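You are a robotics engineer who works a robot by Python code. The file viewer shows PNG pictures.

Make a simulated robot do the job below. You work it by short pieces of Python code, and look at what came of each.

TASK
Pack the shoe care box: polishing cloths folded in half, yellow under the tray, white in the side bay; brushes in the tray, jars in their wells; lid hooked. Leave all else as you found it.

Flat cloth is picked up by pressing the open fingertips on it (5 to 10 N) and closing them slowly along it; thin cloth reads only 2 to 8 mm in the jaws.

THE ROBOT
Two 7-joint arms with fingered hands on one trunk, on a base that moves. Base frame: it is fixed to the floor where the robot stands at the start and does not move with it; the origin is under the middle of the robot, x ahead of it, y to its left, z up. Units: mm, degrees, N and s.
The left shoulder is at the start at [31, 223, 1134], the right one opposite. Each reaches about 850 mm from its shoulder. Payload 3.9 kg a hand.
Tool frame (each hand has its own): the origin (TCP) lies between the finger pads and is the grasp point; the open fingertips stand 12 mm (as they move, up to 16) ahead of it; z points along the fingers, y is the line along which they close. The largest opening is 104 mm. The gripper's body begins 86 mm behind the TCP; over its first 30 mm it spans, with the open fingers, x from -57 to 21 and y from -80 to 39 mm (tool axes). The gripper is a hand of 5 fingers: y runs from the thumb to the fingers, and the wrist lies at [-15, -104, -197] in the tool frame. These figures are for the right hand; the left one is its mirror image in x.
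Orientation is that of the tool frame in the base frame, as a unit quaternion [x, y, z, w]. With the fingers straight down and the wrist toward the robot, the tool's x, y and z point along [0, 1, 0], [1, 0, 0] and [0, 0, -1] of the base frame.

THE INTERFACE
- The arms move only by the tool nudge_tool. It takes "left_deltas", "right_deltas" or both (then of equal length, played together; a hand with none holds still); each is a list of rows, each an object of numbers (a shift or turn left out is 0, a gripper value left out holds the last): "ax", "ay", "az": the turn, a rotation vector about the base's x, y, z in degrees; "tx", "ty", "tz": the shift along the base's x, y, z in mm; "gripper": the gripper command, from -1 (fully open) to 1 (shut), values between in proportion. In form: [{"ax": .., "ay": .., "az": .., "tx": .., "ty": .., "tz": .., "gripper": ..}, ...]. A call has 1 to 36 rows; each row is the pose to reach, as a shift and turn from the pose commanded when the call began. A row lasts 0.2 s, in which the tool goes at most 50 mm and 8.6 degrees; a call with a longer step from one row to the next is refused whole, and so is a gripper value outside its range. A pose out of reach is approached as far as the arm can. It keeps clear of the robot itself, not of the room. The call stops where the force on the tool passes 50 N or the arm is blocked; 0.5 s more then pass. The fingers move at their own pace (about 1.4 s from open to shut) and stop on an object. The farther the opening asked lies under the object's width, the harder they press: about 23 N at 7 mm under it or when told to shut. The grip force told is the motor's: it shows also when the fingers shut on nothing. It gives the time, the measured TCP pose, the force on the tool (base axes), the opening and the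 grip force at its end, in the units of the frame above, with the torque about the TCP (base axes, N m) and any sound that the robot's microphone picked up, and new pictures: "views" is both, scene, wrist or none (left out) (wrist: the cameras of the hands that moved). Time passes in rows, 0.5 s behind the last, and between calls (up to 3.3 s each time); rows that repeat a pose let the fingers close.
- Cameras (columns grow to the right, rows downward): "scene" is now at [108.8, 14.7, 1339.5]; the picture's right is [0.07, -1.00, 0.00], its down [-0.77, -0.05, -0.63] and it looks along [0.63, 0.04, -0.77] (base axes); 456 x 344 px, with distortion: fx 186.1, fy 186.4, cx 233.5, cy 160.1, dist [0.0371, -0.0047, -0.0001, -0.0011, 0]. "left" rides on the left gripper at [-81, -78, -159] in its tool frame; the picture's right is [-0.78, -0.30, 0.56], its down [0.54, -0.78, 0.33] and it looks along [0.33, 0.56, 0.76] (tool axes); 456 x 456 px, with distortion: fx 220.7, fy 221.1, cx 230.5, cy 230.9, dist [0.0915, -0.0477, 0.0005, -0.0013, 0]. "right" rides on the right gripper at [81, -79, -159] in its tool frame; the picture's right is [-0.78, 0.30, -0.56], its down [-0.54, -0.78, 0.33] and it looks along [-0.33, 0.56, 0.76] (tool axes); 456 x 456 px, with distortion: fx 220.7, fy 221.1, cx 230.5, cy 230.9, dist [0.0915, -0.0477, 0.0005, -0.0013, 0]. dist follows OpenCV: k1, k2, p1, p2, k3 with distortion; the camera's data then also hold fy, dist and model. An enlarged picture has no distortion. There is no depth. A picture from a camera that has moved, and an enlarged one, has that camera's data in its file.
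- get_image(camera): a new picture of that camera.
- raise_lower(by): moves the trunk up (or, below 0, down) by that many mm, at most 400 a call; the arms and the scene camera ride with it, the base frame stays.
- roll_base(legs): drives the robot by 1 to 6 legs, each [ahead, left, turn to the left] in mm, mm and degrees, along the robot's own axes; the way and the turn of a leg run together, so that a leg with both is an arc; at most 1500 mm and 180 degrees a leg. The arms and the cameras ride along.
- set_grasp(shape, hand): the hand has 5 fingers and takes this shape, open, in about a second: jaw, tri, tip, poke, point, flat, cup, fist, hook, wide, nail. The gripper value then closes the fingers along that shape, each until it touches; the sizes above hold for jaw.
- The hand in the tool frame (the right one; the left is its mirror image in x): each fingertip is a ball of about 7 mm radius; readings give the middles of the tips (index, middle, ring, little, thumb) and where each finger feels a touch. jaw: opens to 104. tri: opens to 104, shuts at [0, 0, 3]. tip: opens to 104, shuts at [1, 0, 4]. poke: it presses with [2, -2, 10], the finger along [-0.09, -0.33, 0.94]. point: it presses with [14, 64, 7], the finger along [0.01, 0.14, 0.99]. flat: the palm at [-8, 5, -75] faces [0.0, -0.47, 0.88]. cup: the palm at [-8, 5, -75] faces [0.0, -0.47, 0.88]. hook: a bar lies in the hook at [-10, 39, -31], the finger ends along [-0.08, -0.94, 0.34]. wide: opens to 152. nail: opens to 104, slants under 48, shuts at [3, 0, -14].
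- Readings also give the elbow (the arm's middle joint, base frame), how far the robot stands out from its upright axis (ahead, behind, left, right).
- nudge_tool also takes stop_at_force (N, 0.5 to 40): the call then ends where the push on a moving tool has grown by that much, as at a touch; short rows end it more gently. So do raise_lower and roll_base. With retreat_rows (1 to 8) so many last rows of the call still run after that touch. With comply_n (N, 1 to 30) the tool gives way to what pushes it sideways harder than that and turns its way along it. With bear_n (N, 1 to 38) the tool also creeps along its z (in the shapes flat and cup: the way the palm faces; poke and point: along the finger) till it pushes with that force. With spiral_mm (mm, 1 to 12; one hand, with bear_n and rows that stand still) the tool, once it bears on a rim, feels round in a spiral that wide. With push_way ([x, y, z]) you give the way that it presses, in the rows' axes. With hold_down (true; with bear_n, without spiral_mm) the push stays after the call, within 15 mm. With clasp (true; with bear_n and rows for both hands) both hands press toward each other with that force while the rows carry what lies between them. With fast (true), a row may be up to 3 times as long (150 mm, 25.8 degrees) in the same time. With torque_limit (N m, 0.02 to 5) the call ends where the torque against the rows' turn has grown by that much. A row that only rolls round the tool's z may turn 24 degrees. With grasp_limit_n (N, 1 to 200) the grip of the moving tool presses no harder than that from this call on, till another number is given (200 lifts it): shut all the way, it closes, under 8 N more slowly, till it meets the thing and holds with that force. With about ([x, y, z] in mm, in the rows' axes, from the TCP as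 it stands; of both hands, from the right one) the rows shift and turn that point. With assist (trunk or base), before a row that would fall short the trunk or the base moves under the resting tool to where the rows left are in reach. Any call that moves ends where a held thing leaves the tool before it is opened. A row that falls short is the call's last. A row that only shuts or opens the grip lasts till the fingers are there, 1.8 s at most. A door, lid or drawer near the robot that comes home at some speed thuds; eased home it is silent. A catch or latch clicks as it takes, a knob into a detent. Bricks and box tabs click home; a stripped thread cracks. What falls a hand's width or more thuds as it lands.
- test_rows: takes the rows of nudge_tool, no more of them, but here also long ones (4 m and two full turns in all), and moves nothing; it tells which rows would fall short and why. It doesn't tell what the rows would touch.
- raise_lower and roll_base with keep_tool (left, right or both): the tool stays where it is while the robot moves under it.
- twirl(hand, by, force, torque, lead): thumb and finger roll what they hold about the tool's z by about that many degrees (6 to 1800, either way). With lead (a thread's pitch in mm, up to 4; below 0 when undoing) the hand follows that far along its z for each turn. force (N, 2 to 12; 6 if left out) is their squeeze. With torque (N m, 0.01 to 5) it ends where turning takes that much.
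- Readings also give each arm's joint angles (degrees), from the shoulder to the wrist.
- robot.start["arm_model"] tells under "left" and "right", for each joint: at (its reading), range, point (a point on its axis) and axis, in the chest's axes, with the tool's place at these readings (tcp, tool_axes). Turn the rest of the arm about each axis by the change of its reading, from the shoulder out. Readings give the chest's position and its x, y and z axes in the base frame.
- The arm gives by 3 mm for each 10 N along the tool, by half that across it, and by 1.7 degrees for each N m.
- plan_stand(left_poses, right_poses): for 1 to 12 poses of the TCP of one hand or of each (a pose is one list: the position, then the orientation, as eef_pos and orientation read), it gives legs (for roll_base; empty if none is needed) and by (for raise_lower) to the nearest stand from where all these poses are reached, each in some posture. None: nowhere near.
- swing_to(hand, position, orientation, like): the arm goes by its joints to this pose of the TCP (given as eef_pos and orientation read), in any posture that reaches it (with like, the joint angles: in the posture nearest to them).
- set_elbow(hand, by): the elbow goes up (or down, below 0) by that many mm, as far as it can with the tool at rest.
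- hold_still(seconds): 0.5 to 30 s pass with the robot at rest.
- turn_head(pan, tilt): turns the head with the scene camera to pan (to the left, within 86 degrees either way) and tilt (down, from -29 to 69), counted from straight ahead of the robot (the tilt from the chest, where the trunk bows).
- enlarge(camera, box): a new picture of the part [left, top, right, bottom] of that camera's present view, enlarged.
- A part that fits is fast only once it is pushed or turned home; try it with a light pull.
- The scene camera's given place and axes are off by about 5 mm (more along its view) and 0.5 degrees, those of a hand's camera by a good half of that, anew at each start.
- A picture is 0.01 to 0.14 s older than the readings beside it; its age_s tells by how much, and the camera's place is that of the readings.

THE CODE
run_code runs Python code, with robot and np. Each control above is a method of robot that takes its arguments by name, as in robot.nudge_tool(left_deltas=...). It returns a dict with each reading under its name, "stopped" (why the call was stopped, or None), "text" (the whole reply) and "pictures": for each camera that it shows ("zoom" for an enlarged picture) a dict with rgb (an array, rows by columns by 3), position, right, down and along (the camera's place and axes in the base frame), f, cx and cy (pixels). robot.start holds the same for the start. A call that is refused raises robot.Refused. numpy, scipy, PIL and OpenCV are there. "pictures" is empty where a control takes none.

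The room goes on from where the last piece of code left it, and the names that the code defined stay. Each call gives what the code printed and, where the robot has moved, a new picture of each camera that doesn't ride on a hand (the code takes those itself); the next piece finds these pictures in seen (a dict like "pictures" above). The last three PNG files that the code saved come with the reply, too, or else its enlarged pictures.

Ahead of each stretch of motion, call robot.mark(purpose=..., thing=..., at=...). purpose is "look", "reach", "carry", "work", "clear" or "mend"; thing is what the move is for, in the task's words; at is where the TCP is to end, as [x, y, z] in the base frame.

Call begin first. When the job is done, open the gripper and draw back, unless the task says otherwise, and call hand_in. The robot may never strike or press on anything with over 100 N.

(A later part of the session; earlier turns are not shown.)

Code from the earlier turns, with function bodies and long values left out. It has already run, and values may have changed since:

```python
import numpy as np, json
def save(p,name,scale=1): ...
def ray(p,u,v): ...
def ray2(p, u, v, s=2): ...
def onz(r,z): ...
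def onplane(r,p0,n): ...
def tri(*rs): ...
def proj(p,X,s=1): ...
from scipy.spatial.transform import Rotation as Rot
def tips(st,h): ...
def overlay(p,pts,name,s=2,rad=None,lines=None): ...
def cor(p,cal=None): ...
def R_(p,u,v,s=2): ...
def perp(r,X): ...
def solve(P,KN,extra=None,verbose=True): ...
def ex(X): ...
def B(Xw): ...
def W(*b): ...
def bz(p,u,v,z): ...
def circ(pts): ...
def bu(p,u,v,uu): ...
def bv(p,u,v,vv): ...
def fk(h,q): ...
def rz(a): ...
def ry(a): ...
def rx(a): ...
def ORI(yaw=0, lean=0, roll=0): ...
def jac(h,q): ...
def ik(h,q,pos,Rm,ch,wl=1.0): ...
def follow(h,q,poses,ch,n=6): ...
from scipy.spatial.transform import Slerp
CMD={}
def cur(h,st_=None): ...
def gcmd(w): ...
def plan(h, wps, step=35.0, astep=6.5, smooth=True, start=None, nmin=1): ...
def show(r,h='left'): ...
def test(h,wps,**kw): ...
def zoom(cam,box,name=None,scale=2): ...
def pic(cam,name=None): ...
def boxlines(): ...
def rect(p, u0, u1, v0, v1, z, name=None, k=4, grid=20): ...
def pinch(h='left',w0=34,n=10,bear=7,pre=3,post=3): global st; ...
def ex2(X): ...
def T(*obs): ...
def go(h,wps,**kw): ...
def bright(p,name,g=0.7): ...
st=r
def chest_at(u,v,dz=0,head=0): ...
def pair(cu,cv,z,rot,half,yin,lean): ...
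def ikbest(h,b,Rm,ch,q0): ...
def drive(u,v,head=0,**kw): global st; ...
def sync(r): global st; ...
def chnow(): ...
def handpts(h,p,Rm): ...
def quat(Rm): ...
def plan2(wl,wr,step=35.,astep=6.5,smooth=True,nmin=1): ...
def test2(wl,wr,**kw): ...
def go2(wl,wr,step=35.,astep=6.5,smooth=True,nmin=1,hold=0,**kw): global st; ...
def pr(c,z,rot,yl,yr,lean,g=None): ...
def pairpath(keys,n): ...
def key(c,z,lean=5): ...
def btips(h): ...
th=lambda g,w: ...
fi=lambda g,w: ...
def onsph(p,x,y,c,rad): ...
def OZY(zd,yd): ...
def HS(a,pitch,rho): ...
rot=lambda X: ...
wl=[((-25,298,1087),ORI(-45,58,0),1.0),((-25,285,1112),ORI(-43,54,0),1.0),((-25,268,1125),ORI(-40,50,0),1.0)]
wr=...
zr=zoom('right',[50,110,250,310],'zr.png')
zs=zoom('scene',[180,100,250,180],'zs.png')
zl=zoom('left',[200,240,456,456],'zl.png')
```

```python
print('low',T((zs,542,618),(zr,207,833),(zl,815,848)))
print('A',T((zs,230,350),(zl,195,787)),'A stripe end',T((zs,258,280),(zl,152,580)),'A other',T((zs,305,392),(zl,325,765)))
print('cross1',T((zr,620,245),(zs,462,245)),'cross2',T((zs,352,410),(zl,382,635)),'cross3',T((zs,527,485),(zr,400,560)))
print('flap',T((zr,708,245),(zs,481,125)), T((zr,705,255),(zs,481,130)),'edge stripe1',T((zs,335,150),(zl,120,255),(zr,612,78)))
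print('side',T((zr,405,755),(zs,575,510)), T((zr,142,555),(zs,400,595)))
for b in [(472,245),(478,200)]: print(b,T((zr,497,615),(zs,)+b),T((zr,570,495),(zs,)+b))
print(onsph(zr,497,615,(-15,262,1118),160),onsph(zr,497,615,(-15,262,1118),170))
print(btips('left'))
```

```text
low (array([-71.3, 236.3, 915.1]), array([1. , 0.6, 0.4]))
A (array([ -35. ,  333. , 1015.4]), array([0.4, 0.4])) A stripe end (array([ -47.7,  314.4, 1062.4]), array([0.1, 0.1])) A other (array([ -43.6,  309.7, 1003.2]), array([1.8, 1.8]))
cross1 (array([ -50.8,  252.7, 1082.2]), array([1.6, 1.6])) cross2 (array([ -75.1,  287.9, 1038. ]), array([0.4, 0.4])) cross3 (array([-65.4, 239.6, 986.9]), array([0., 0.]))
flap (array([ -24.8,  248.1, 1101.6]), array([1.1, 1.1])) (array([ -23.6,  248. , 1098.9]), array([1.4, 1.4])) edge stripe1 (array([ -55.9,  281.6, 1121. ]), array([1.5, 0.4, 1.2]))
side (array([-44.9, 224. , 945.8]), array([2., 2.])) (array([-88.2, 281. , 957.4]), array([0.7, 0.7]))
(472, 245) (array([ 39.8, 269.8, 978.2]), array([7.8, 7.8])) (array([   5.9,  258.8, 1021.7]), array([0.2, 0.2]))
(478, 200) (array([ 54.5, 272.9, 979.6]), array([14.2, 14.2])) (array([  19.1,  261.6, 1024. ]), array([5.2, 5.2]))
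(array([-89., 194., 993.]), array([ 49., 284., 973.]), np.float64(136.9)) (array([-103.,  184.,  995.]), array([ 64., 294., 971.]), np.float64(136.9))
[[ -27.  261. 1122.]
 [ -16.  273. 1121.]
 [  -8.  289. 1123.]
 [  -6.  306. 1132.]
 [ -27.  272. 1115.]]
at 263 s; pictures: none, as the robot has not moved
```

```python
print(onsph(zr,497,615,(5.9,258.8,1021.7),50))
def HSR(a,pitch,rho): return HS(a,pitch,-rho)
wl=[((-28,268,1132),ORI(-72,50,0),1.0)]
for a,pitch,rho in [(85,-12,65),(95,-15,70),(105,-15,70)]:
    Rr=HSR(a,pitch,rho); dr=np.array([np.cos(np.radians(a)),np.sin(np.radians(a)),0]); GB=np.array([12,245,1003.])
    wr=[(tuple(GB-85*dr),Rr,gcmd(36))]
    test2(wl+wl,wr+[(tuple(GB),Rr,gcmd(36))])
    follow('right',st['right_joint angles'],[('pre',wr[0][0],Rr),('grip',GB,Rr),('spread',(95,215,1040),ORI(100,15,0))],chnow(),n=8)
follow('left',st['left_joint angles'],[('a',wl[0][0],wl[0][1]),('b',(-45,215,1040),ORI(-5,50,0))],chnow())
```

```text
(array([-19., 239., 983.]), array([ 25., 269., 977.]), np.float64(42.3))
13 rows: ['every row is in reach']
pre        err   0.0 q [ 18  39 -37 109 -59  11 164] elbow [-336. -223.  955.] wrist [-99. -36. 978.]
grip       err   0.0 q [ 32  34 -57 106 -51  -4 157] elbow [-271. -195.  967.] wrist [-91.  49. 978.]
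spread     err   0.0 q [ 81  14 -67  53 -64  77 114] elbow [-108.  -90. 1154.] wrist [ 146.   69. 1201.]
14 rows: ['every row is in reach']
pre        err   0.0 q [ 31  43 -47 102 -48  19 164] elbow [-289. -241.  994.] wrist [-54. -50. 996.]
grip       err   0.0 q [ 43  37 -66 103 -40   3 158] elbow [-237. -212. 1008.] wrist [-61.  34. 996.]
spread     err   0.0 q [ 83  15 -73  53 -58  75 113] elbow [-107.  -94. 1166.] wrist [ 146.   69. 1201.]
14 rows: ['every row is in reach']
pre        err   0.0 q [ 36  37 -45  90 -46  37 161] elbow [-260. -215.  990.] wrist [ -1. -57. 996.]
grip       err   0.0 q [ 43  34 -60  95 -43  21 160] elbow [-231. -196. 1000.] wrist [-23.  25. 996.]
spread     err   0.0 q [ 81  14 -69  53 -62  77 114] elbow [-108.  -91. 1157.] wrist [ 146.   69. 1201.]
a          err   0.0 q [ 84  67 -88 121  -7  18  91] elbow [-285.  711. 1193.] wrist [ -91.  479. 1179.]
b          err   0.0 q [  56   22  -91  137  -34 -106   77] elbow [-174.  523. 1029.] wrist [-263.  239. 1087.]
at 263 s; pictures: scene
```

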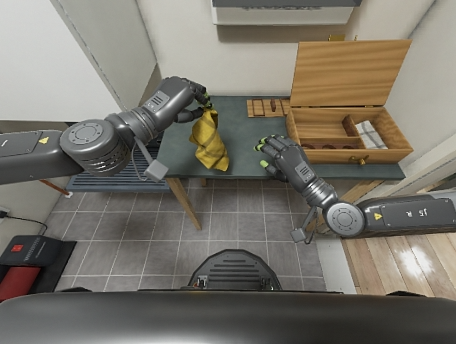

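```python
a=95; Rr=HSR(a,-15,70); dr=np.array([np.cos(np.radians(a)),np.sin(np.radians(a)),0]); GB=np.array([12,245,1003.])
wr=[(tuple(GB-85*dr+[0,0,5]),Rr,gcmd(36))]
zr_old=zr; Lold=cur('left',st)
robot.mark(purpose='mend',thing='yellow polishing cloth',at=W(GB).tolist())
r=go2(wl,wr,step=25,astep=7)
py=pic('right','r.png'); zs=zoom('scene',[180,100,270,180],'zs.png'); pl=pic('left','l.png')
```

```text
left B [ -26.4  268.5 1132.6] z [ 0.24 -0.73 -0.64] y [ 0.2  -0.61  0.77] F [ 0.   0.3 -0.1] w 0.0 gf 12.4 elbow [-274.  712. 1192.] q [ 86  65 -90 120  -6  17  91] stop: None
    left joints allow a turn about the tool's z of: [360.0, -220.0]
    right joints allow a turn about the tool's z of: [60.0, -340.0]
right B [  20.6  159.3 1007.9] z [-0.08  0.96 -0.26] y [0.93 0.17 0.33] F [-0.4 -0.9  0.2] w 34.6 gf 0.0 elbow [-285. -242. 1008.] q [ 33  46 -48 104 -48  18 167]
at 267 s; pictures: scene, r.png, zs.png, l.png
```

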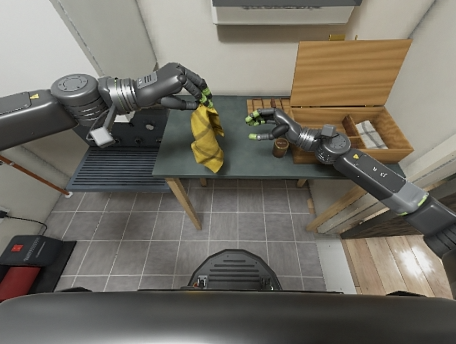

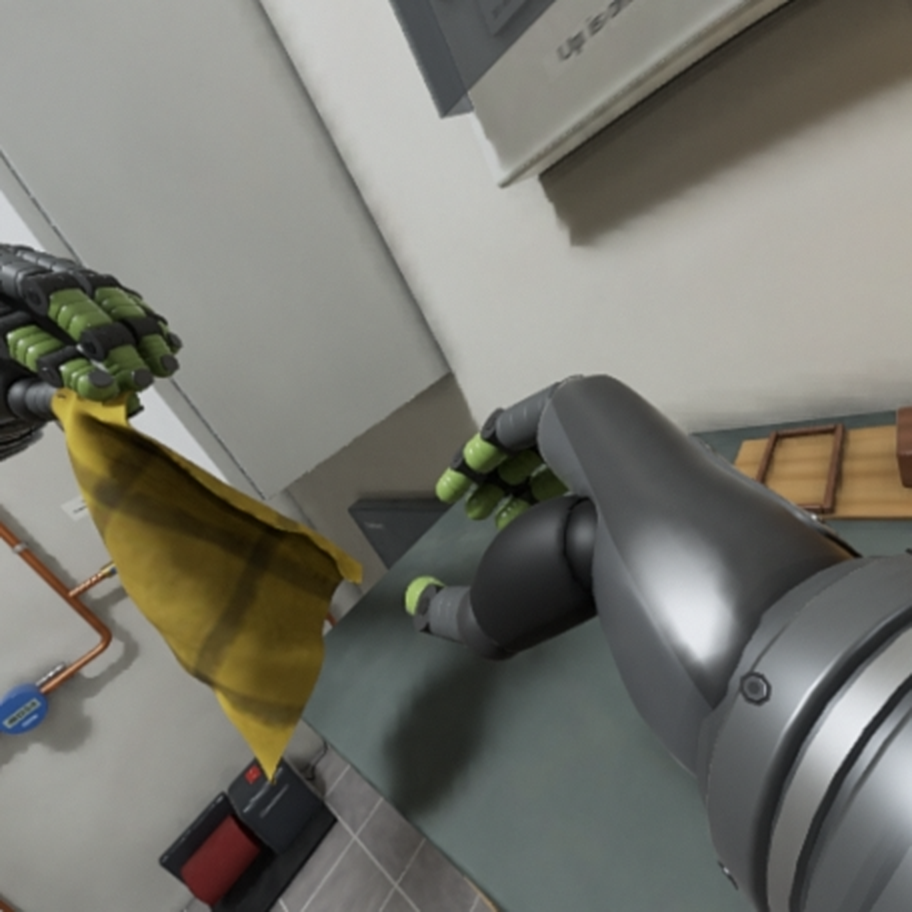

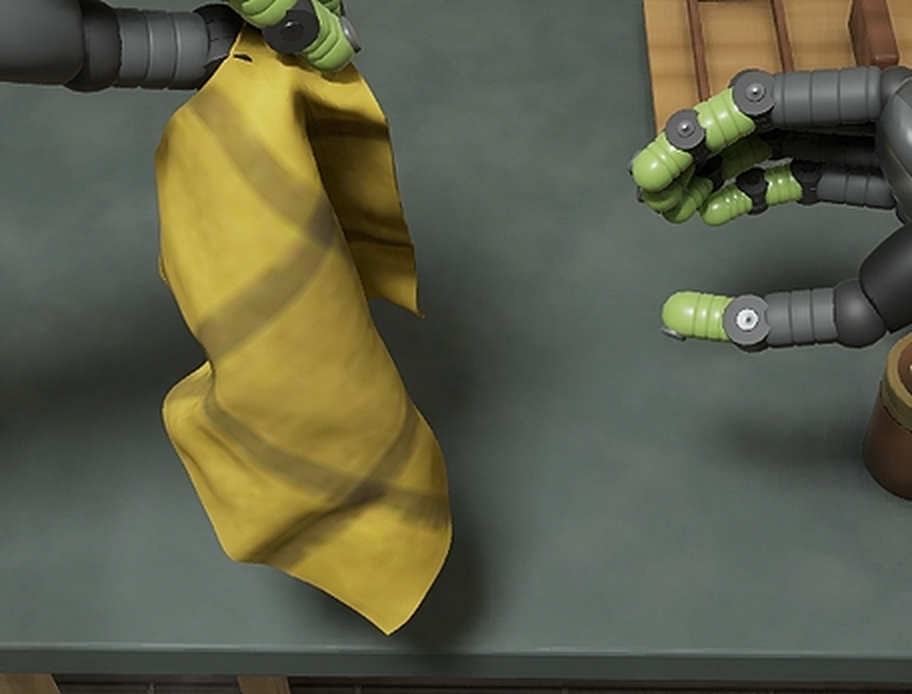

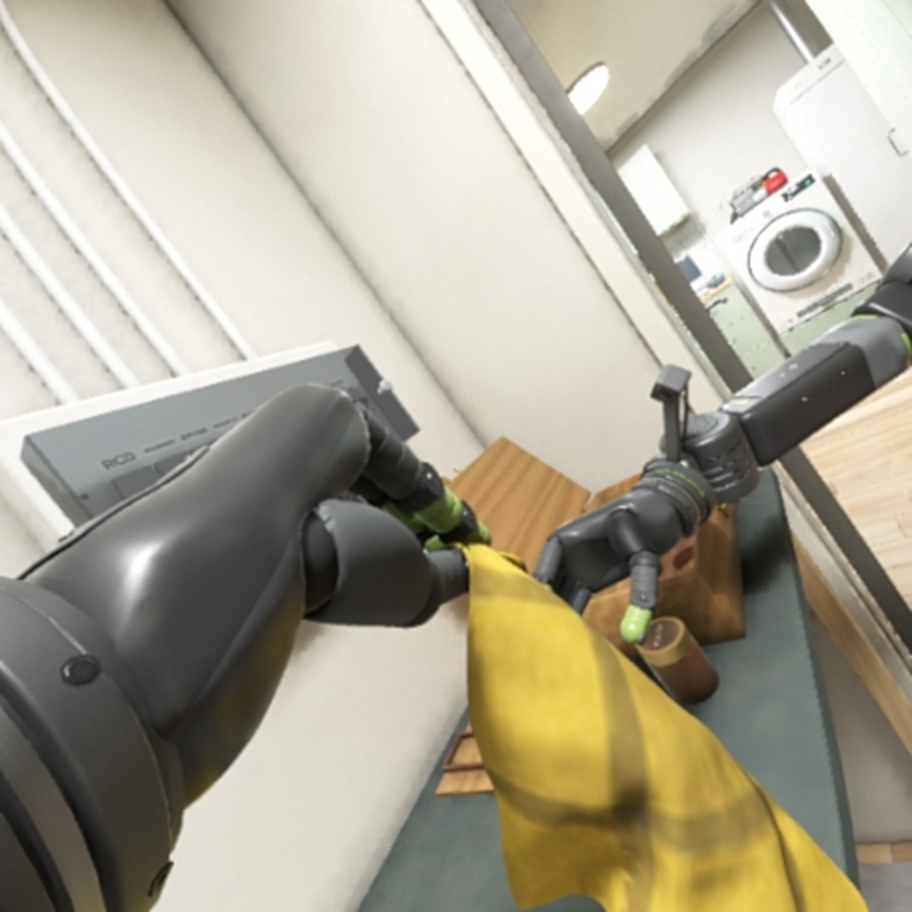

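```python
zr=zoom('right',[100,225,210,335],'zr.png'); zs=zoom('scene',[205,105,240,145],'zs.png')
```

```text
at 270 s; pictures: zr.png, zs.png
```

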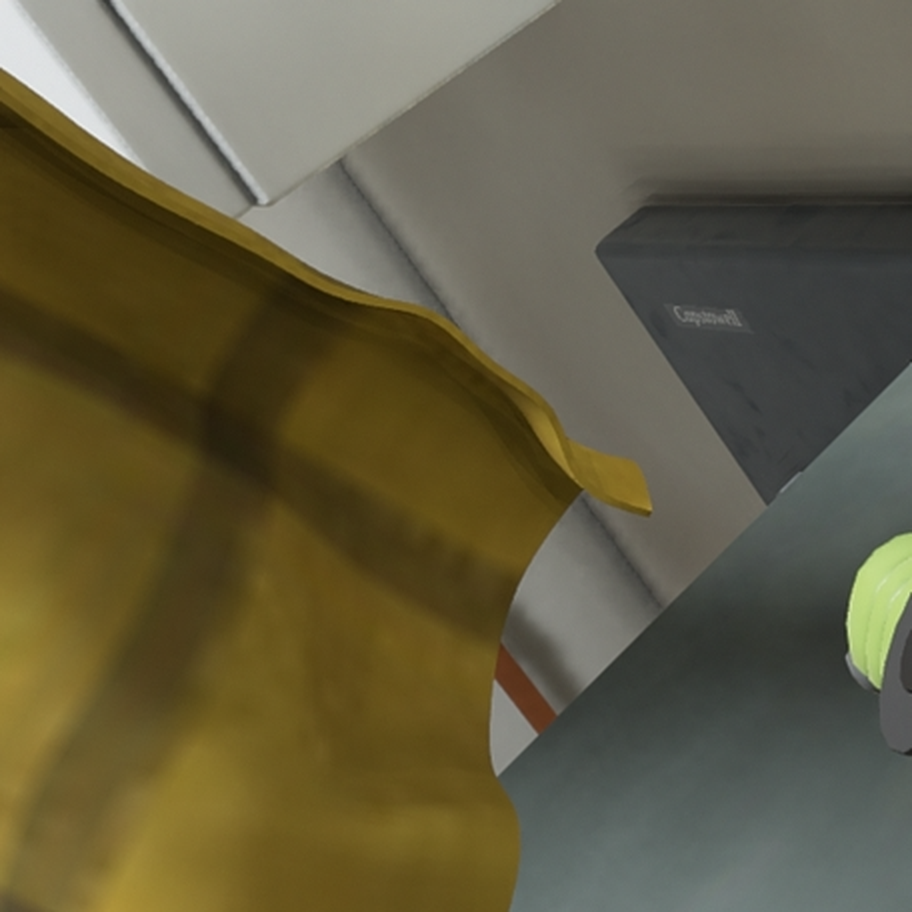

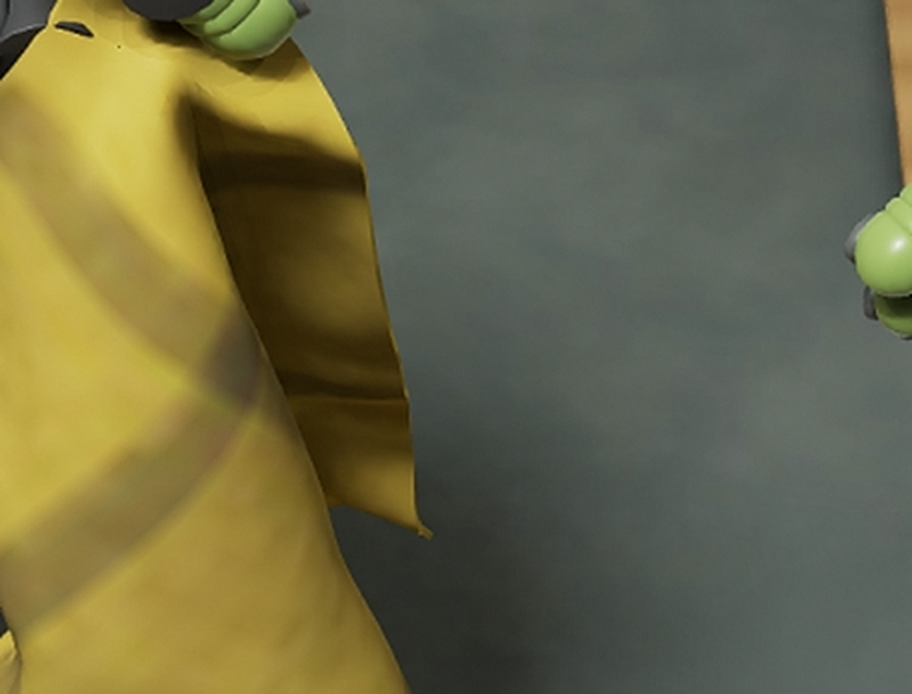

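```python
print('tip',T((zr,650,512),(zs,432,537)),'near',T((zr,580,487),(zs,416,522)),'stripe',T((zr,305,280),(zs,405,385)),'mid',T((zr,450,340),(zs,411,440)))
for a_ in [(540,540),(520,580),(505,620),(492,700)]: print(a_,T((zr,)+a_,(zs,340,503)),T((zr,)+a_,(zs,375,510)))
print(btips('right'))
```

```text
tip (array([  8.2, 249.2, 986.2]), array([0.3, 0.3])) near (array([  3.1, 251.1, 995.5]), array([0.1, 0.1])) stripe (array([ -10. ,  249.5, 1042. ]), array([0.2, 0.2])) mid (array([  -1. ,  250.2, 1022.7]), array([1.9, 1.9]))
(540, 540) (array([  2. , 263.5, 992.6]), array([5.8, 5.8])) (array([ -0.2, 257.4, 994.6]), array([4.9, 4.9]))
(520, 580) (array([ -1.7, 262.8, 992.6]), array([8.6, 8.6])) (array([ -3.7, 256.8, 994.5]), array([7.7, 7.7]))
(505, 620) (array([ -4.8, 262.1, 992.1]), array([11.3, 11.3])) (array([ -6.8, 256.2, 994. ]), array([10.3, 10.3]))
(492, 700) (array([ -9.3, 260.5, 989.5]), array([16.5, 16.5])) (array([-11.1, 254.7, 991.4]), array([15.5, 15.5]))
[[  41.  169. 1020.]
 [  47.  165. 1005.]
 [  54.  158.  992.]
 [  62.  143.  982.]
 [  -4.  158.  999.]]
at 270 s; pictures: none, as the robot has not moved
```

```python
GB=np.array([3.5,264,1006.])
robot.mark(purpose='mend',thing='yellow polishing cloth',at=W(GB).tolist())
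r=go('right',[(tuple(GB-35*dr+[0,0,3]),Rr,gcmd(30)),(tuple(GB),Rr,gcmd(26))],step=20)
r=go('right',[(tuple(GB),Rr,1.0)],nmin=3,hold=3,grasp_limit_n=12); print(btips('right'))
zr=zoom('right',[130,210,270,350],'zr.png'); zs=zoom('scene',[195,95,255,155],'zs.png')
```

```text
right B [   3.1  264.6 1005.4] z [-0.08  0.96 -0.26] y [0.93 0.16 0.34] F [ 1.1 -0.1 -0.9] w 27.6 gf 0.2 elbow [-227. -206. 1019.] q [ 46  37 -70 106 -35  -2 155] stop: None
    right joints allow a turn about the tool's z of: [70.0, -360.0]
right B [   3.3  264.  1005.5] z [-0.09  0.96 -0.27] y [0.93 0.18 0.32] F [-1.1 -0.3  0.6] w 0.0 gf 9.1 elbow [-224. -208. 1026.] q [ 48  38 -72 106 -34  -2 155] stop: None
    left_mean force: [0.06, 0.39, -0.03]
    right_mean force: [-0.08, -0.02, -0.07]
    right joints allow a turn about the tool's z of: [70.0, -360.0]
[[   4.  269. 1011.]
 [   9.  266.  994.]
 [  13.  258.  982.]
 [  22.  243.  971.]
 [  -6.  266. 1001.]]
at 274 s; pictures: scene, zr.png, zs.png
```

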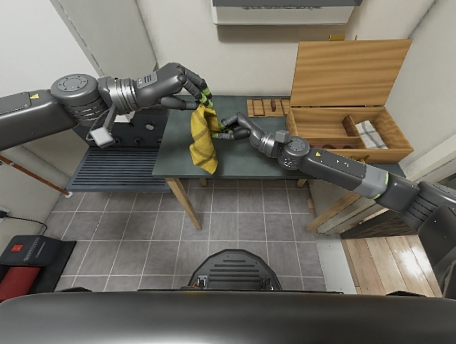

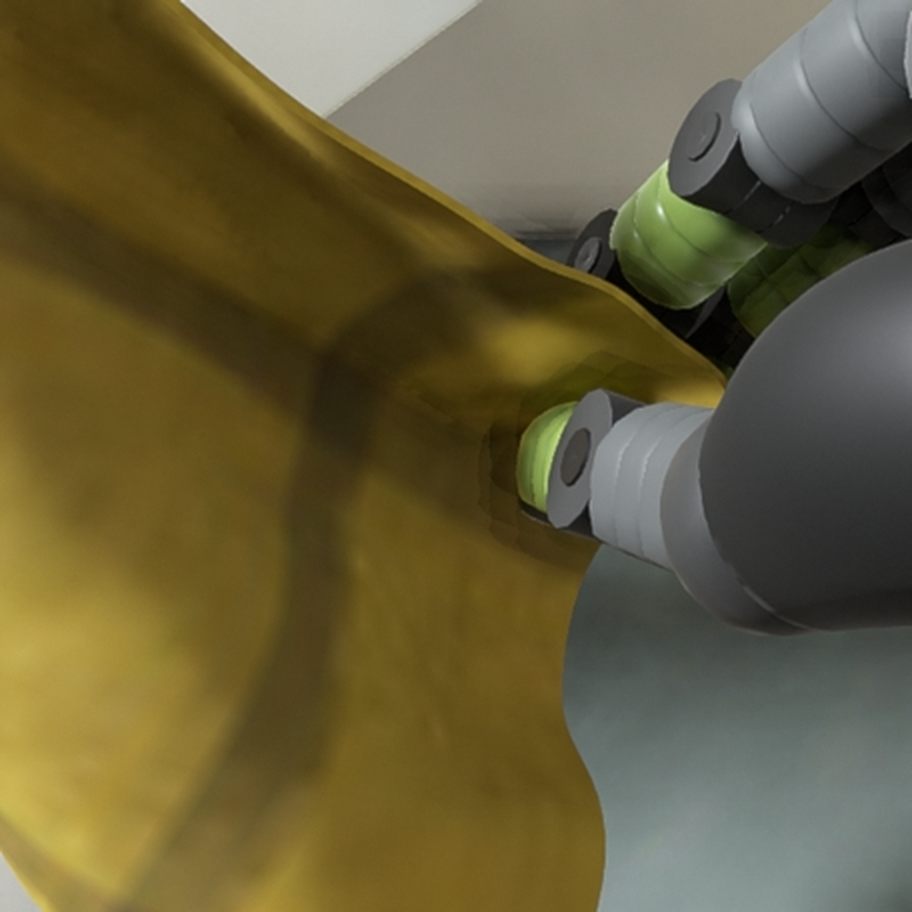

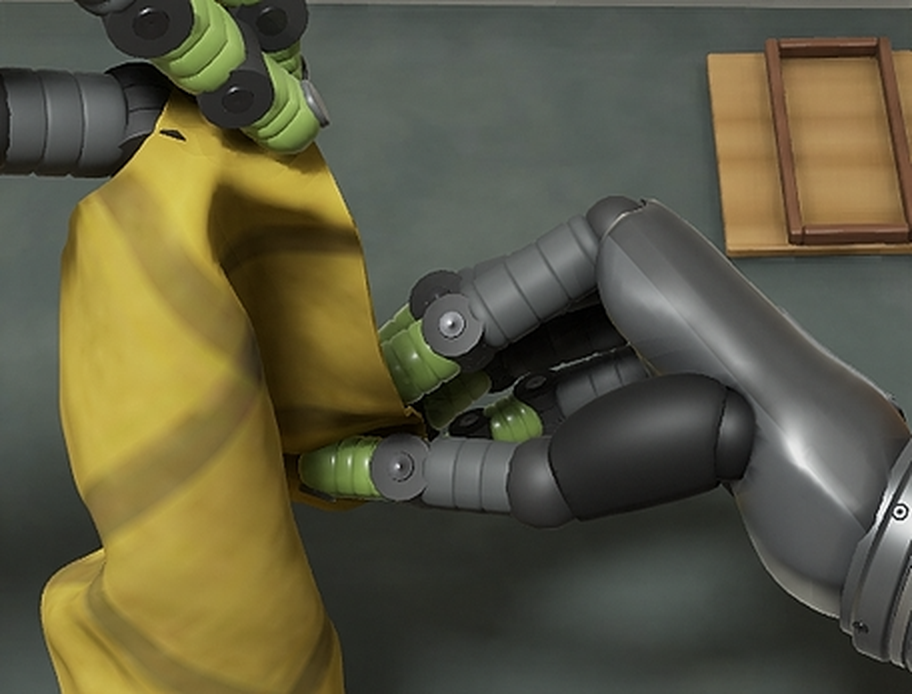

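```python
RL0=CMD['left'][1]; RR0=CMD['right'][1]; RL1=ORI(0,48,0); RR1=ORI(100,15,0)
slL=Slerp([0,1],Rot.from_matrix([RL0,RL1])); slR=Slerp([0,1],Rot.from_matrix([RR0,RR1]))
wl=[];wr=[]
for t_,phi,mid,L in [(0.25,58,(-6,261,1072),122),(0.5,39,(-1,256,1070),122),(0.75,19,(4,252,1060),124),(1,0,(8,248,1045),127)]:
    e=np.array([np.cos(np.radians(phi)),0,-np.sin(np.radians(phi))])*L/2; m=np.array(mid,float)
    wl.append((tuple(m-e),slL(t_).as_matrix(),1.0)); wr.append((tuple(m+e),slR(t_).as_matrix(),1.0))
test2(wl,wr,step=22,astep=6)
follow('left',st['left_joint angles'],[('a',w[0],w[1]) for w in wl],chnow()); follow('right',st['right_joint angles'],[('a',w[0],w[1]) for w in wr],chnow())
```

```text
16 rows: ['left hand would fall short: row 8, 9, 10, 11, 12, 13, 14, 15, 16 (row 8: joint 4 at its end (1 is at the shoulder); short by 7.0 mm and 6.0 degrees; another posture of the arm reaches the last pose; with assist the robot looks for a place from which the rows are in reach)']
a          err   0.0 q [ 84  69 -91 137  -6 -15  90] elbow [-293.  715. 1192.] wrist [-163.  441. 1172.]
a          err  19.7 q [ 81  61 -93 144 -10 -45  91] elbow [-253.  692. 1175.] wrist [-200.  395. 1154.]
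a          err  29.6 q [ 70  38 -95 144 -20 -90  87] elbow [-174.  602. 1110.] wrist [-241.  306. 1117.]
a          err   0.0 q [  58   24  -92  141  -31 -115   77] elbow [-169.  531. 1040.] wrist [-273.  253. 1100.]
a          err   0.0 q [ 60  34 -74  93 -39  19 150] elbow [-182. -197. 1061.] wrist [   5.   40. 1046.]
a          err   0.0 q [ 70  29 -75  80 -43  40 141] elbow [-148. -170. 1099.] wrist [  66.   44. 1100.]
a          err   0.0 q [ 79  22 -76  68 -48  56 129] elbow [-121. -132. 1140.] wrist [ 108.   67. 1155.]
a          err   0.0 q [ 86  15 -80  61 -54  68 118] elbow [-105.  -96. 1179.] wrist [ 122.  102. 1206.]
at 277 s; pictures: scene
```

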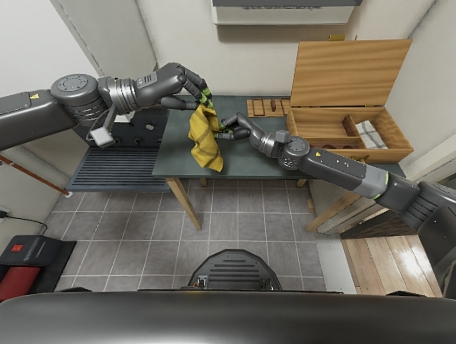

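```python
RL1=ORI(5,46,0); slL=Slerp([0,1],Rot.from_matrix([RL0,RL1]))
wl=[];wr=[]
for t_,phi,mid,L in [(0.25,58,(20,245,1070),122),(0.5,39,(42,228,1066),122),(0.75,19,(36,222,1054),124),(1,0,(9,222,1036),127)]:
    e=np.array([np.cos(np.radians(phi)),0,-np.sin(np.radians(phi))])*L/2; m=np.array(mid,float)
    wl.append((tuple(m-e),slL(t_).as_matrix(),1.0)); wr.append((tuple(m+e),slR(t_).as_matrix(),1.0))
t=test2(wl,wr,step=22,astep=6)
ql=follow('left',st['left_joint angles'],[('a',w[0],w[1]) for w in wl]+[('side',(-57,134,928),ORI(5,46,0)),('end',(-57,206,869),ORI(5,44,0))],chnow())
qr=follow('right',st['right_joint angles'],[('a',w[0],w[1]) for w in wr]+[('side',(71,134,928),ORI(100,5,0)),('end',(71,206,869),ORI(100,-8,0))],chnow())
```

```text
16 rows: ['every row is in reach']
a          err   0.0 q [ 86  63 -93 133  -5 -18  91] elbow [-262.  699. 1194.] wrist [-141.  423. 1172.]
a          err   0.0 q [ 83  50 -93 140  -6 -57  90] elbow [-204.  655. 1175.] wrist [-184.  353. 1159.]
a          err   0.0 q [ 76  32 -95 141 -12 -96  89] elbow [-149.  572. 1130.] wrist [-231.  281. 1133.]
a          err   0.0 q [  47   14  -83  134  -40 -115   66] elbow [-194.  479.  985.] wrist [-270.  208. 1098.]
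side       err   0.0 q [  32    3  -86  109  -54 -101   75] elbow [-259.  416.  925.] wrist [-273.  120.  990.]
end        err   0.0 q [ 28  17 -87 113 -53 -96  84] elbow [-281.  495.  923.] wrist [-270.  193.  939.]
a          err   0.0 q [ 59  33 -70  86 -38  25 148] elbow [-181. -192. 1056.] wrist [  31.   24. 1044.]
a          err   0.0 q [ 69  26 -70  67 -42  50 135] elbow [-141. -154. 1096.] wrist [ 109.   16. 1096.]
a          err   0.0 q [ 78  20 -73  57 -48  64 123] elbow [-118. -122. 1137.] wrist [ 140.   37. 1149.]
a          err   0.0 q [ 84  18 -78  62 -55  69 116] elbow [-111. -114. 1168.] wrist [ 123.   76. 1197.]
side       err   0.0 q [ 78  26 -83  65 -62  68 110] elbow [-130. -156. 1137.] wrist [ 117.   18. 1113.]
end        err   0.0 q [ 79  11 -92  57 -72  64 119] elbow [-108.  -70. 1133.] wrist [ 109.  134. 1077.]
at 281 s; pictures: scene
```

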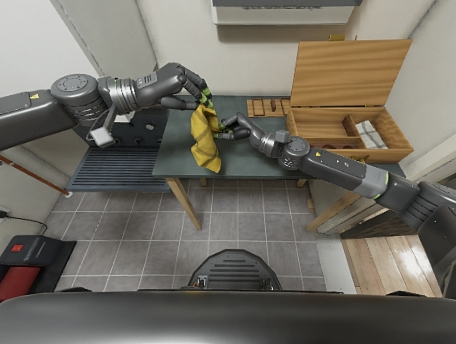

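```python
RL1=ORI(-6,44,0); slL=Slerp([0,1],Rot.from_matrix([RL0,RL1]))
wl=[];wr=[]
for t_,phi,mid,L in [(0.25,58,(20,245,1070),122),(0.5,39,(42,228,1066),122),(0.75,19,(38,222,1054),124),(1,0,(10,220,1034),126)]:
    e=np.array([np.cos(np.radians(phi)),0,-np.sin(np.radians(phi))])*L/2; m=np.array(mid,float)
    wl.append((tuple(m-e),slL(t_).as_matrix(),1.0)); wr.append((tuple(m+e),slR(t_).as_matrix(),1.0))
o,_=plan2(wl,wr,22,6); t=robot.test_rows(**o); print(t['text'][:200])
if 'every row' in t['text']:
    robot.mark(purpose='work',thing='yellow polishing cloth',at=W(-53,220,1034).tolist())
    r=go2(wl,wr,step=22,astep=6)
    py=pic('right','r.png'); zs=zoom('scene',[180,80,290,190],'zs.png'); pl=pic('left','l.png')
```

```text
every row is in reach
left fingertips at the last pose, as now bent (base frame): [[355.0, 493.0, 1033.0], [355.0, 508.0, 1031.0], [352.0, 526.0, 1034.0], [343.0, 540.0, 1044.0], [348.0, 499.0, 1026.0
left B [ -53.8  219.1 1032.2] z [ 0.69 -0.07 -0.72] y [ 0.71 -0.08  0.7 ] F [1.2 0.6 0.1] w 0.0 gf 11.5 elbow [-130.  529. 1112.] q [  74   22 -103  139  -15 -113   93] stop: None
    left joints allow a turn about the tool's z of: [120.0, -50.0]
    right joints allow a turn about the tool's z of: [40.0, -50.0]
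right B [  72.6  219.4 1034.3] z [-0.05  0.26 -0.96] y [-0.17  0.95  0.26] F [-1.6  0.8 -0.7] w 0.0 gf 12.8 elbow [-117. -121. 1182.] q [ 86  22 -81  67 -52  66 116]
at 288 s; pictures: scene, r.png, zs.png, l.png
```

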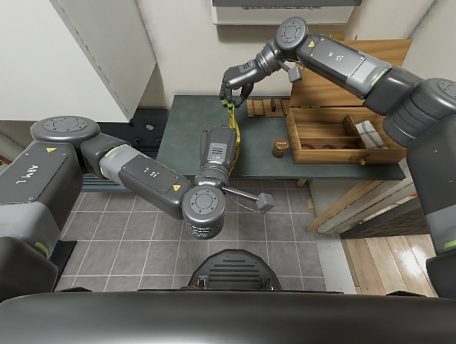

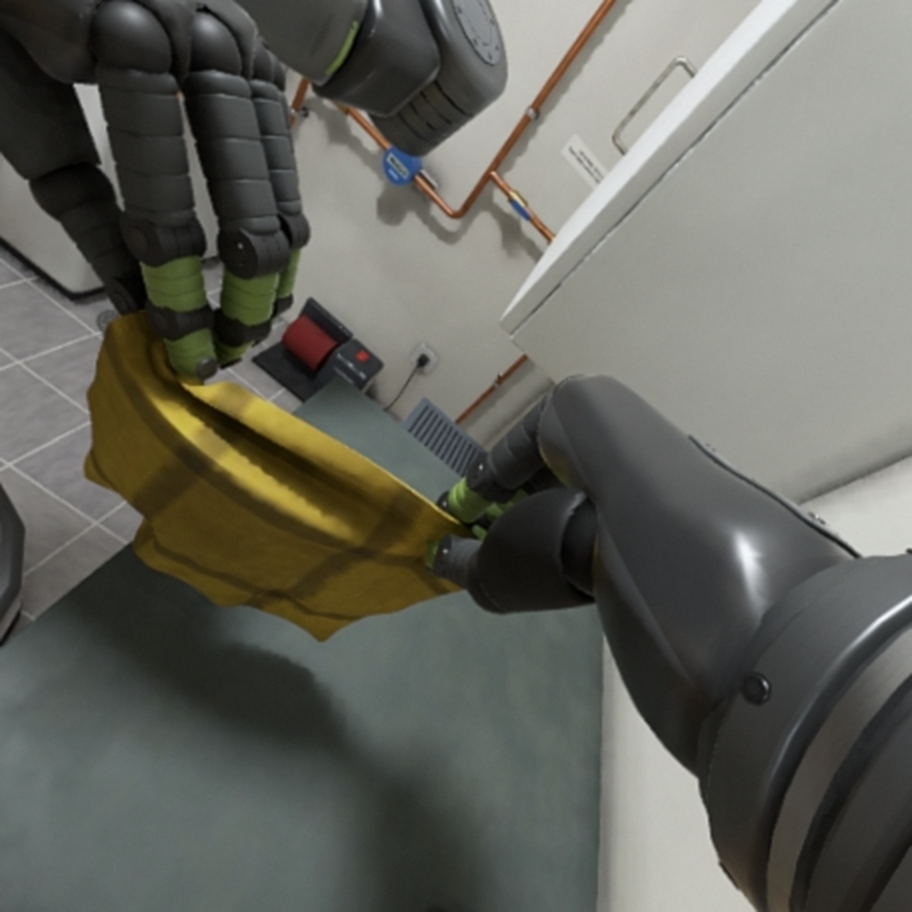

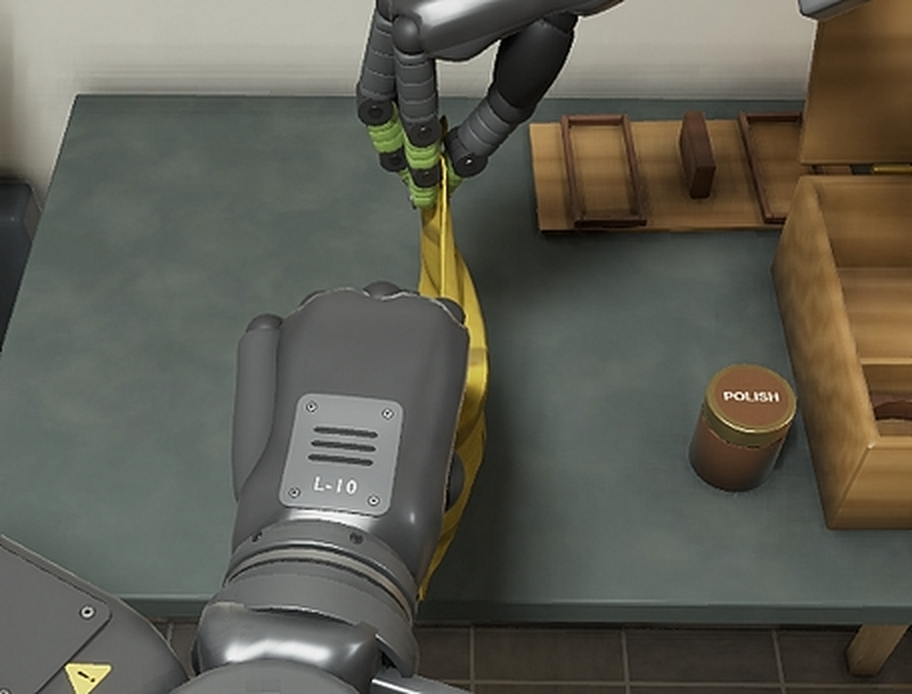

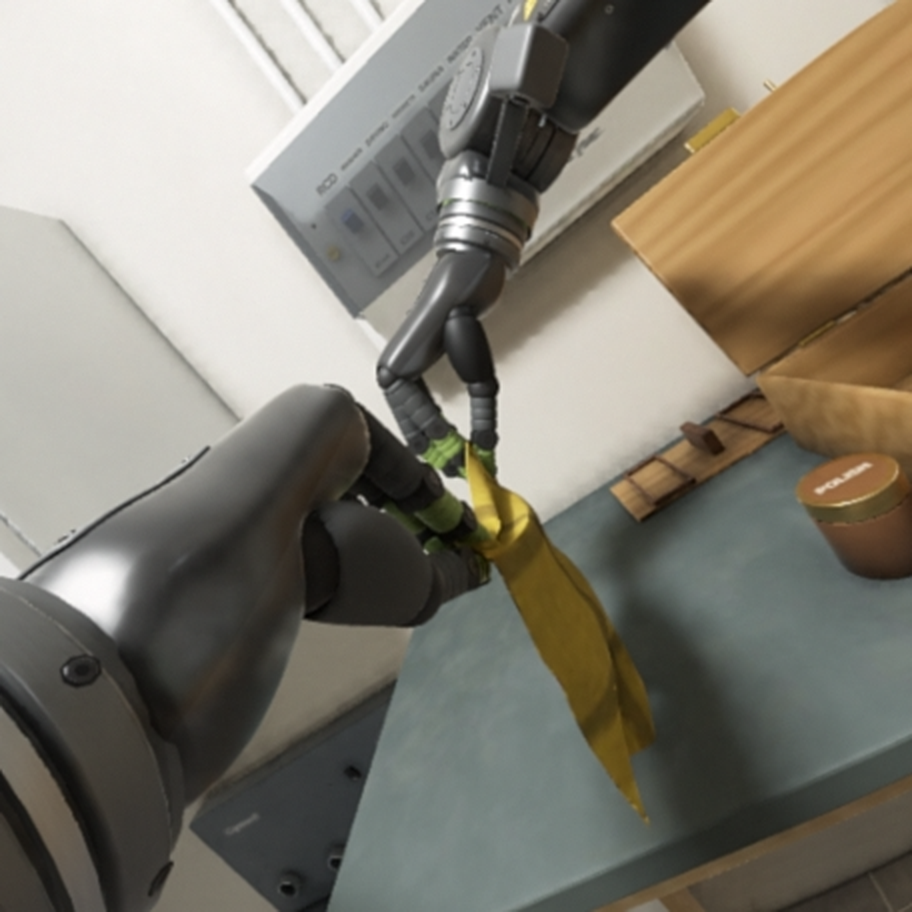

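```python
zr=zoom('right',[30,130,260,340],'zr.png'); zl=zoom('left',[200,210,410,420],'zl.png')
print('A',T((py,86,473),(pl,648,823)),'L',T((py,322,641),(pl,655,738)))
print(btips('left'),btips('right'))
```

```text
A (array([-79.9, 220.1, 903.7]), array([0.2, 0.2])) L (array([100.9, 263.1, 761.5]), array([20.5, 20.5]))
[[ -50.  213. 1030.]
 [ -49.  229. 1030.]
 [ -50.  247. 1031.]
 [ -57.  262. 1041.]
 [ -56.  220. 1024.]] [[  66.  221. 1031.]
 [  83.  224. 1030.]
 [  98.  225. 1034.]
 [ 114.  226. 1047.]
 [  76.  215. 1030.]]
at 288 s; pictures: zr.png, zl.png
```

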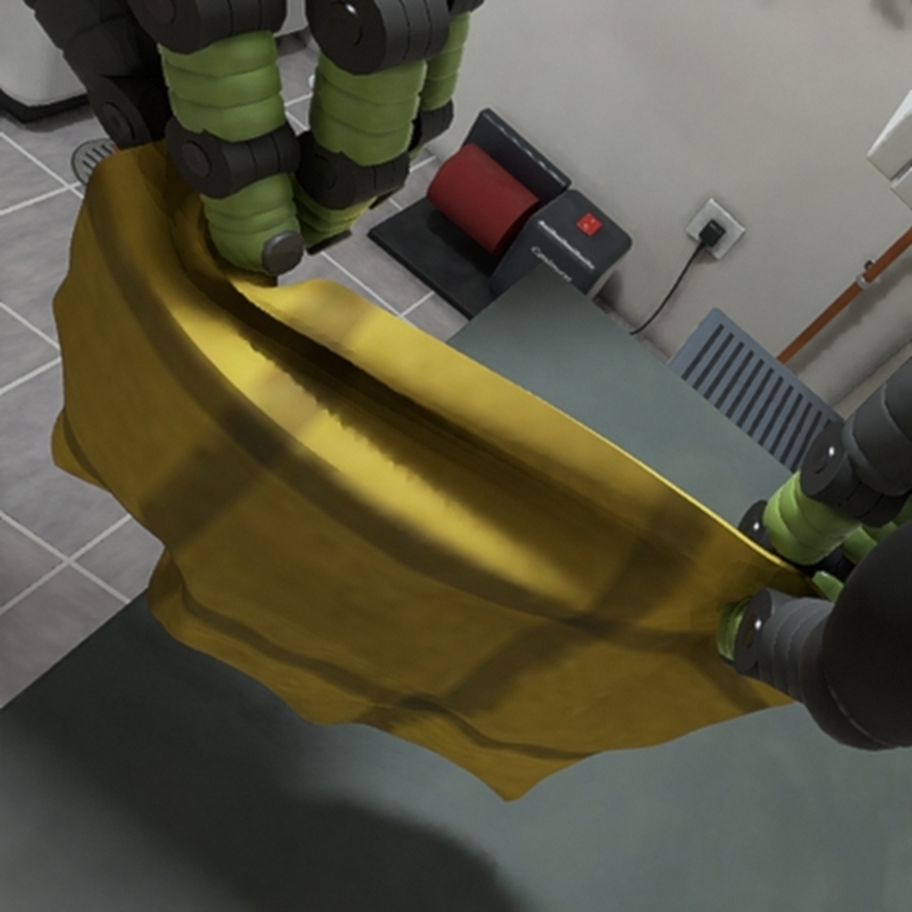

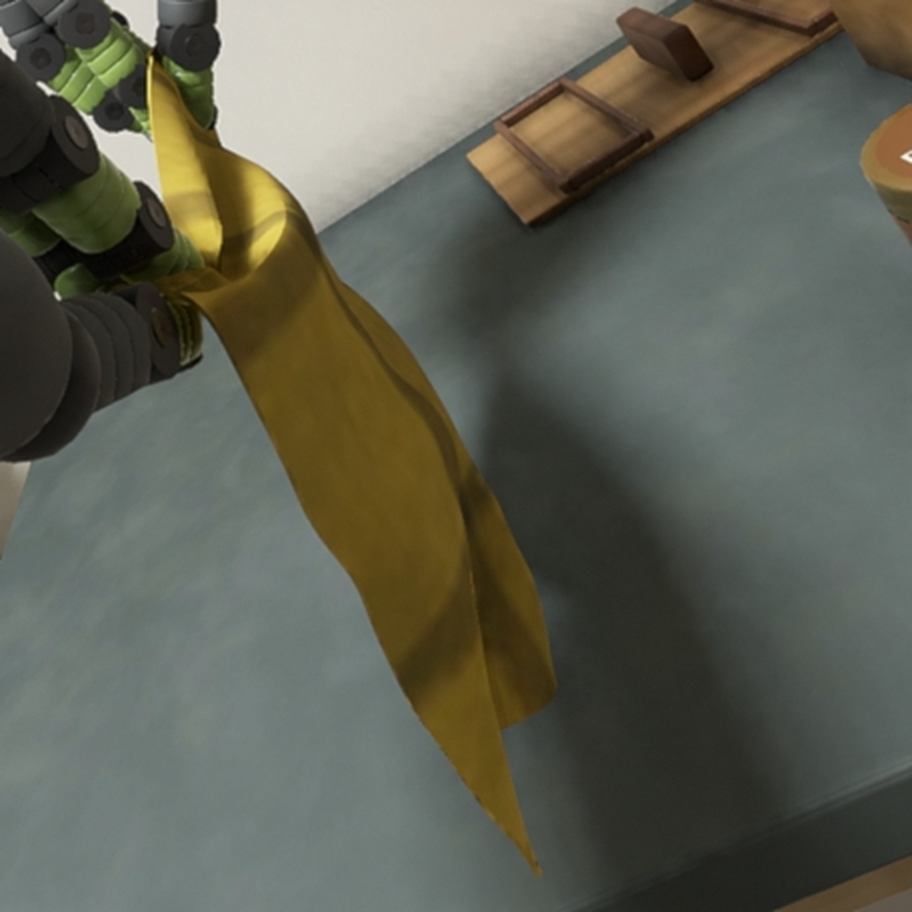

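```python
print('A',T((zr,55,462),(zl,539,876)))
print('side stripe1',T((zr,92,215),(zl,237,352)),'side stripe2',T((zr,66,412),(zl,402,680)), 'kink',T((zr,54,305),(zl,352,578)))
print('cross near top',T((zr,255,430),(zl,300,230)))
for v in (205,215,225,235): print(v,'L',bv(zr,510,799,v).round(),'far stripe2',bv(zr,588,757,v).round(),'far stripe1',bv(zr,765,700,v).round(),'top stripe',bv(zr,690,500,v).round(),'top near stripe',bv(zr,355,295,v).round())
for a_ in [(150,600),(320,723),(375,725),(240,670)]: print(a_,T((zr,)+a_,(zl,556,695)),T((zr,)+a_,(zl,503,728)))
```

```text
A (array([-79.5, 221.4, 901.8]), array([0.6, 0.6]))
side stripe1 (array([ -71.1,  204.9, 1020. ]), array([0.1, 0.1])) side stripe2 (array([-72.9, 216.4, 945.4]), array([3.9, 3.9])) kink (array([-80.4, 211.9, 977.5]), array([0.4, 0.4]))
cross near top (array([ -24.6,  192.2, 1014.9]), array([0.7, 0.7]))
205 L [ 71. 205. 931.] far stripe2 [ 73. 205. 971.] far stripe1 [  85.  205. 1030.] top stripe [  42.  205. 1060.] top near stripe [ -24.  205. 1047.]
215 L [ 75. 215. 910.] far stripe2 [ 78. 215. 954.] far stripe1 [  90.  215. 1017.] top stripe [  44.  215. 1051.] top near stripe [ -28.  215. 1036.]
225 L [ 80. 225. 889.] far stripe2 [ 83. 225. 936.] far stripe1 [  96.  225. 1005.] top stripe [  47.  225. 1041.] top near stripe [ -32.  225. 1025.]
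235 L [ 84. 235. 868.] far stripe2 [ 88. 235. 919.] far stripe1 [102. 235. 992.] top stripe [  49.  235. 1031.] top near stripe [ -35.  235. 1014.]
(150, 600) (array([-37.3, 209.3, 892.4]), array([1.4, 1.4])) (array([-38.1, 218.2, 888.2]), array([5.2, 5.2]))
(320, 723) (array([ 19.3, 228.9, 834.4]), array([5.2, 5.2])) (array([ 20.5, 241.6, 826.4]), array([3.3, 3.3]))
(375, 725) (array([ 33.6, 237.9, 823.2]), array([11.1, 11.1])) (array([ 36.2, 252.2, 812.5]), array([2.4, 2.4]))
(240, 670) (array([ -9.5, 218.5, 863.5]), array([2.7, 2.7])) (array([ -9.5, 229.1, 857.8]), array([4.8, 4.8]))
at 288 s; pictures: none, as the robot has not moved
```

```python
wl=[((-59,226,1000),ORI(-6,44,0),1.0),((-60,218,980),ORI(-6,44,0),1.0),((-59,186,952),ORI(-7,43,0),1.0),((-57,155,926),ORI(-8,42,0),1.0),((-56,143,910),ORI(-8,42,0),1.0)]
wr=[((64,222,1023),ORI(100,14,0),1.0),((63,213,1003),ORI(100,13,0),1.0),((65,180,973),ORI(100,10,0),1.0),((68,148,944),ORI(100,7,0),1.0),((69,136,925),ORI(100,5,0),1.0)]
o,_=plan2(wl,wr,14,6); t=robot.test_rows(**o); print(t['text'][:120])
if 'every row' in t['text']:
    robot.mark(purpose='work',thing='yellow polishing cloth',at=W(69,136,925).tolist())
    r=go2(wl,wr,step=14,astep=6)
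    py=pic('right','r.png'); zs=zoom('scene',[200,100,290,190],'zs.png'); pl=pic('left','l.png')
```

```text
every row is in reach
left fingertips at the last pose, as now bent (base frame): [[360.0, 417.0, 910.0], [360.0, 432.0,
left B [-55.3 142.9 914.3] z [ 0.66 -0.09 -0.74] y [ 0.73 -0.1   0.67] F [2.1 0.5 0.3] w 0.0 gf 11.7 elbow [-189.  483.  987.] q [  48   13 -100  117  -35  -99   88] stop: None
    left joints allow a turn about the tool's z of: [130.0, -60.0]
    right joints allow a turn about the tool's z of: [40.0, -300.0]
right B [ 69.8 137.3 925. ] z [-0.01  0.09 -1.  ] y [-0.17  0.98  0.09] F [-2.5 -0.5 -0.6] w 0.0 gf 11.8 elbow [-135. -166. 1150.] q [ 80  29 -88  70 -59  65 110]
at 291 s; pictures: scene, r.png, zs.png, l.png
```

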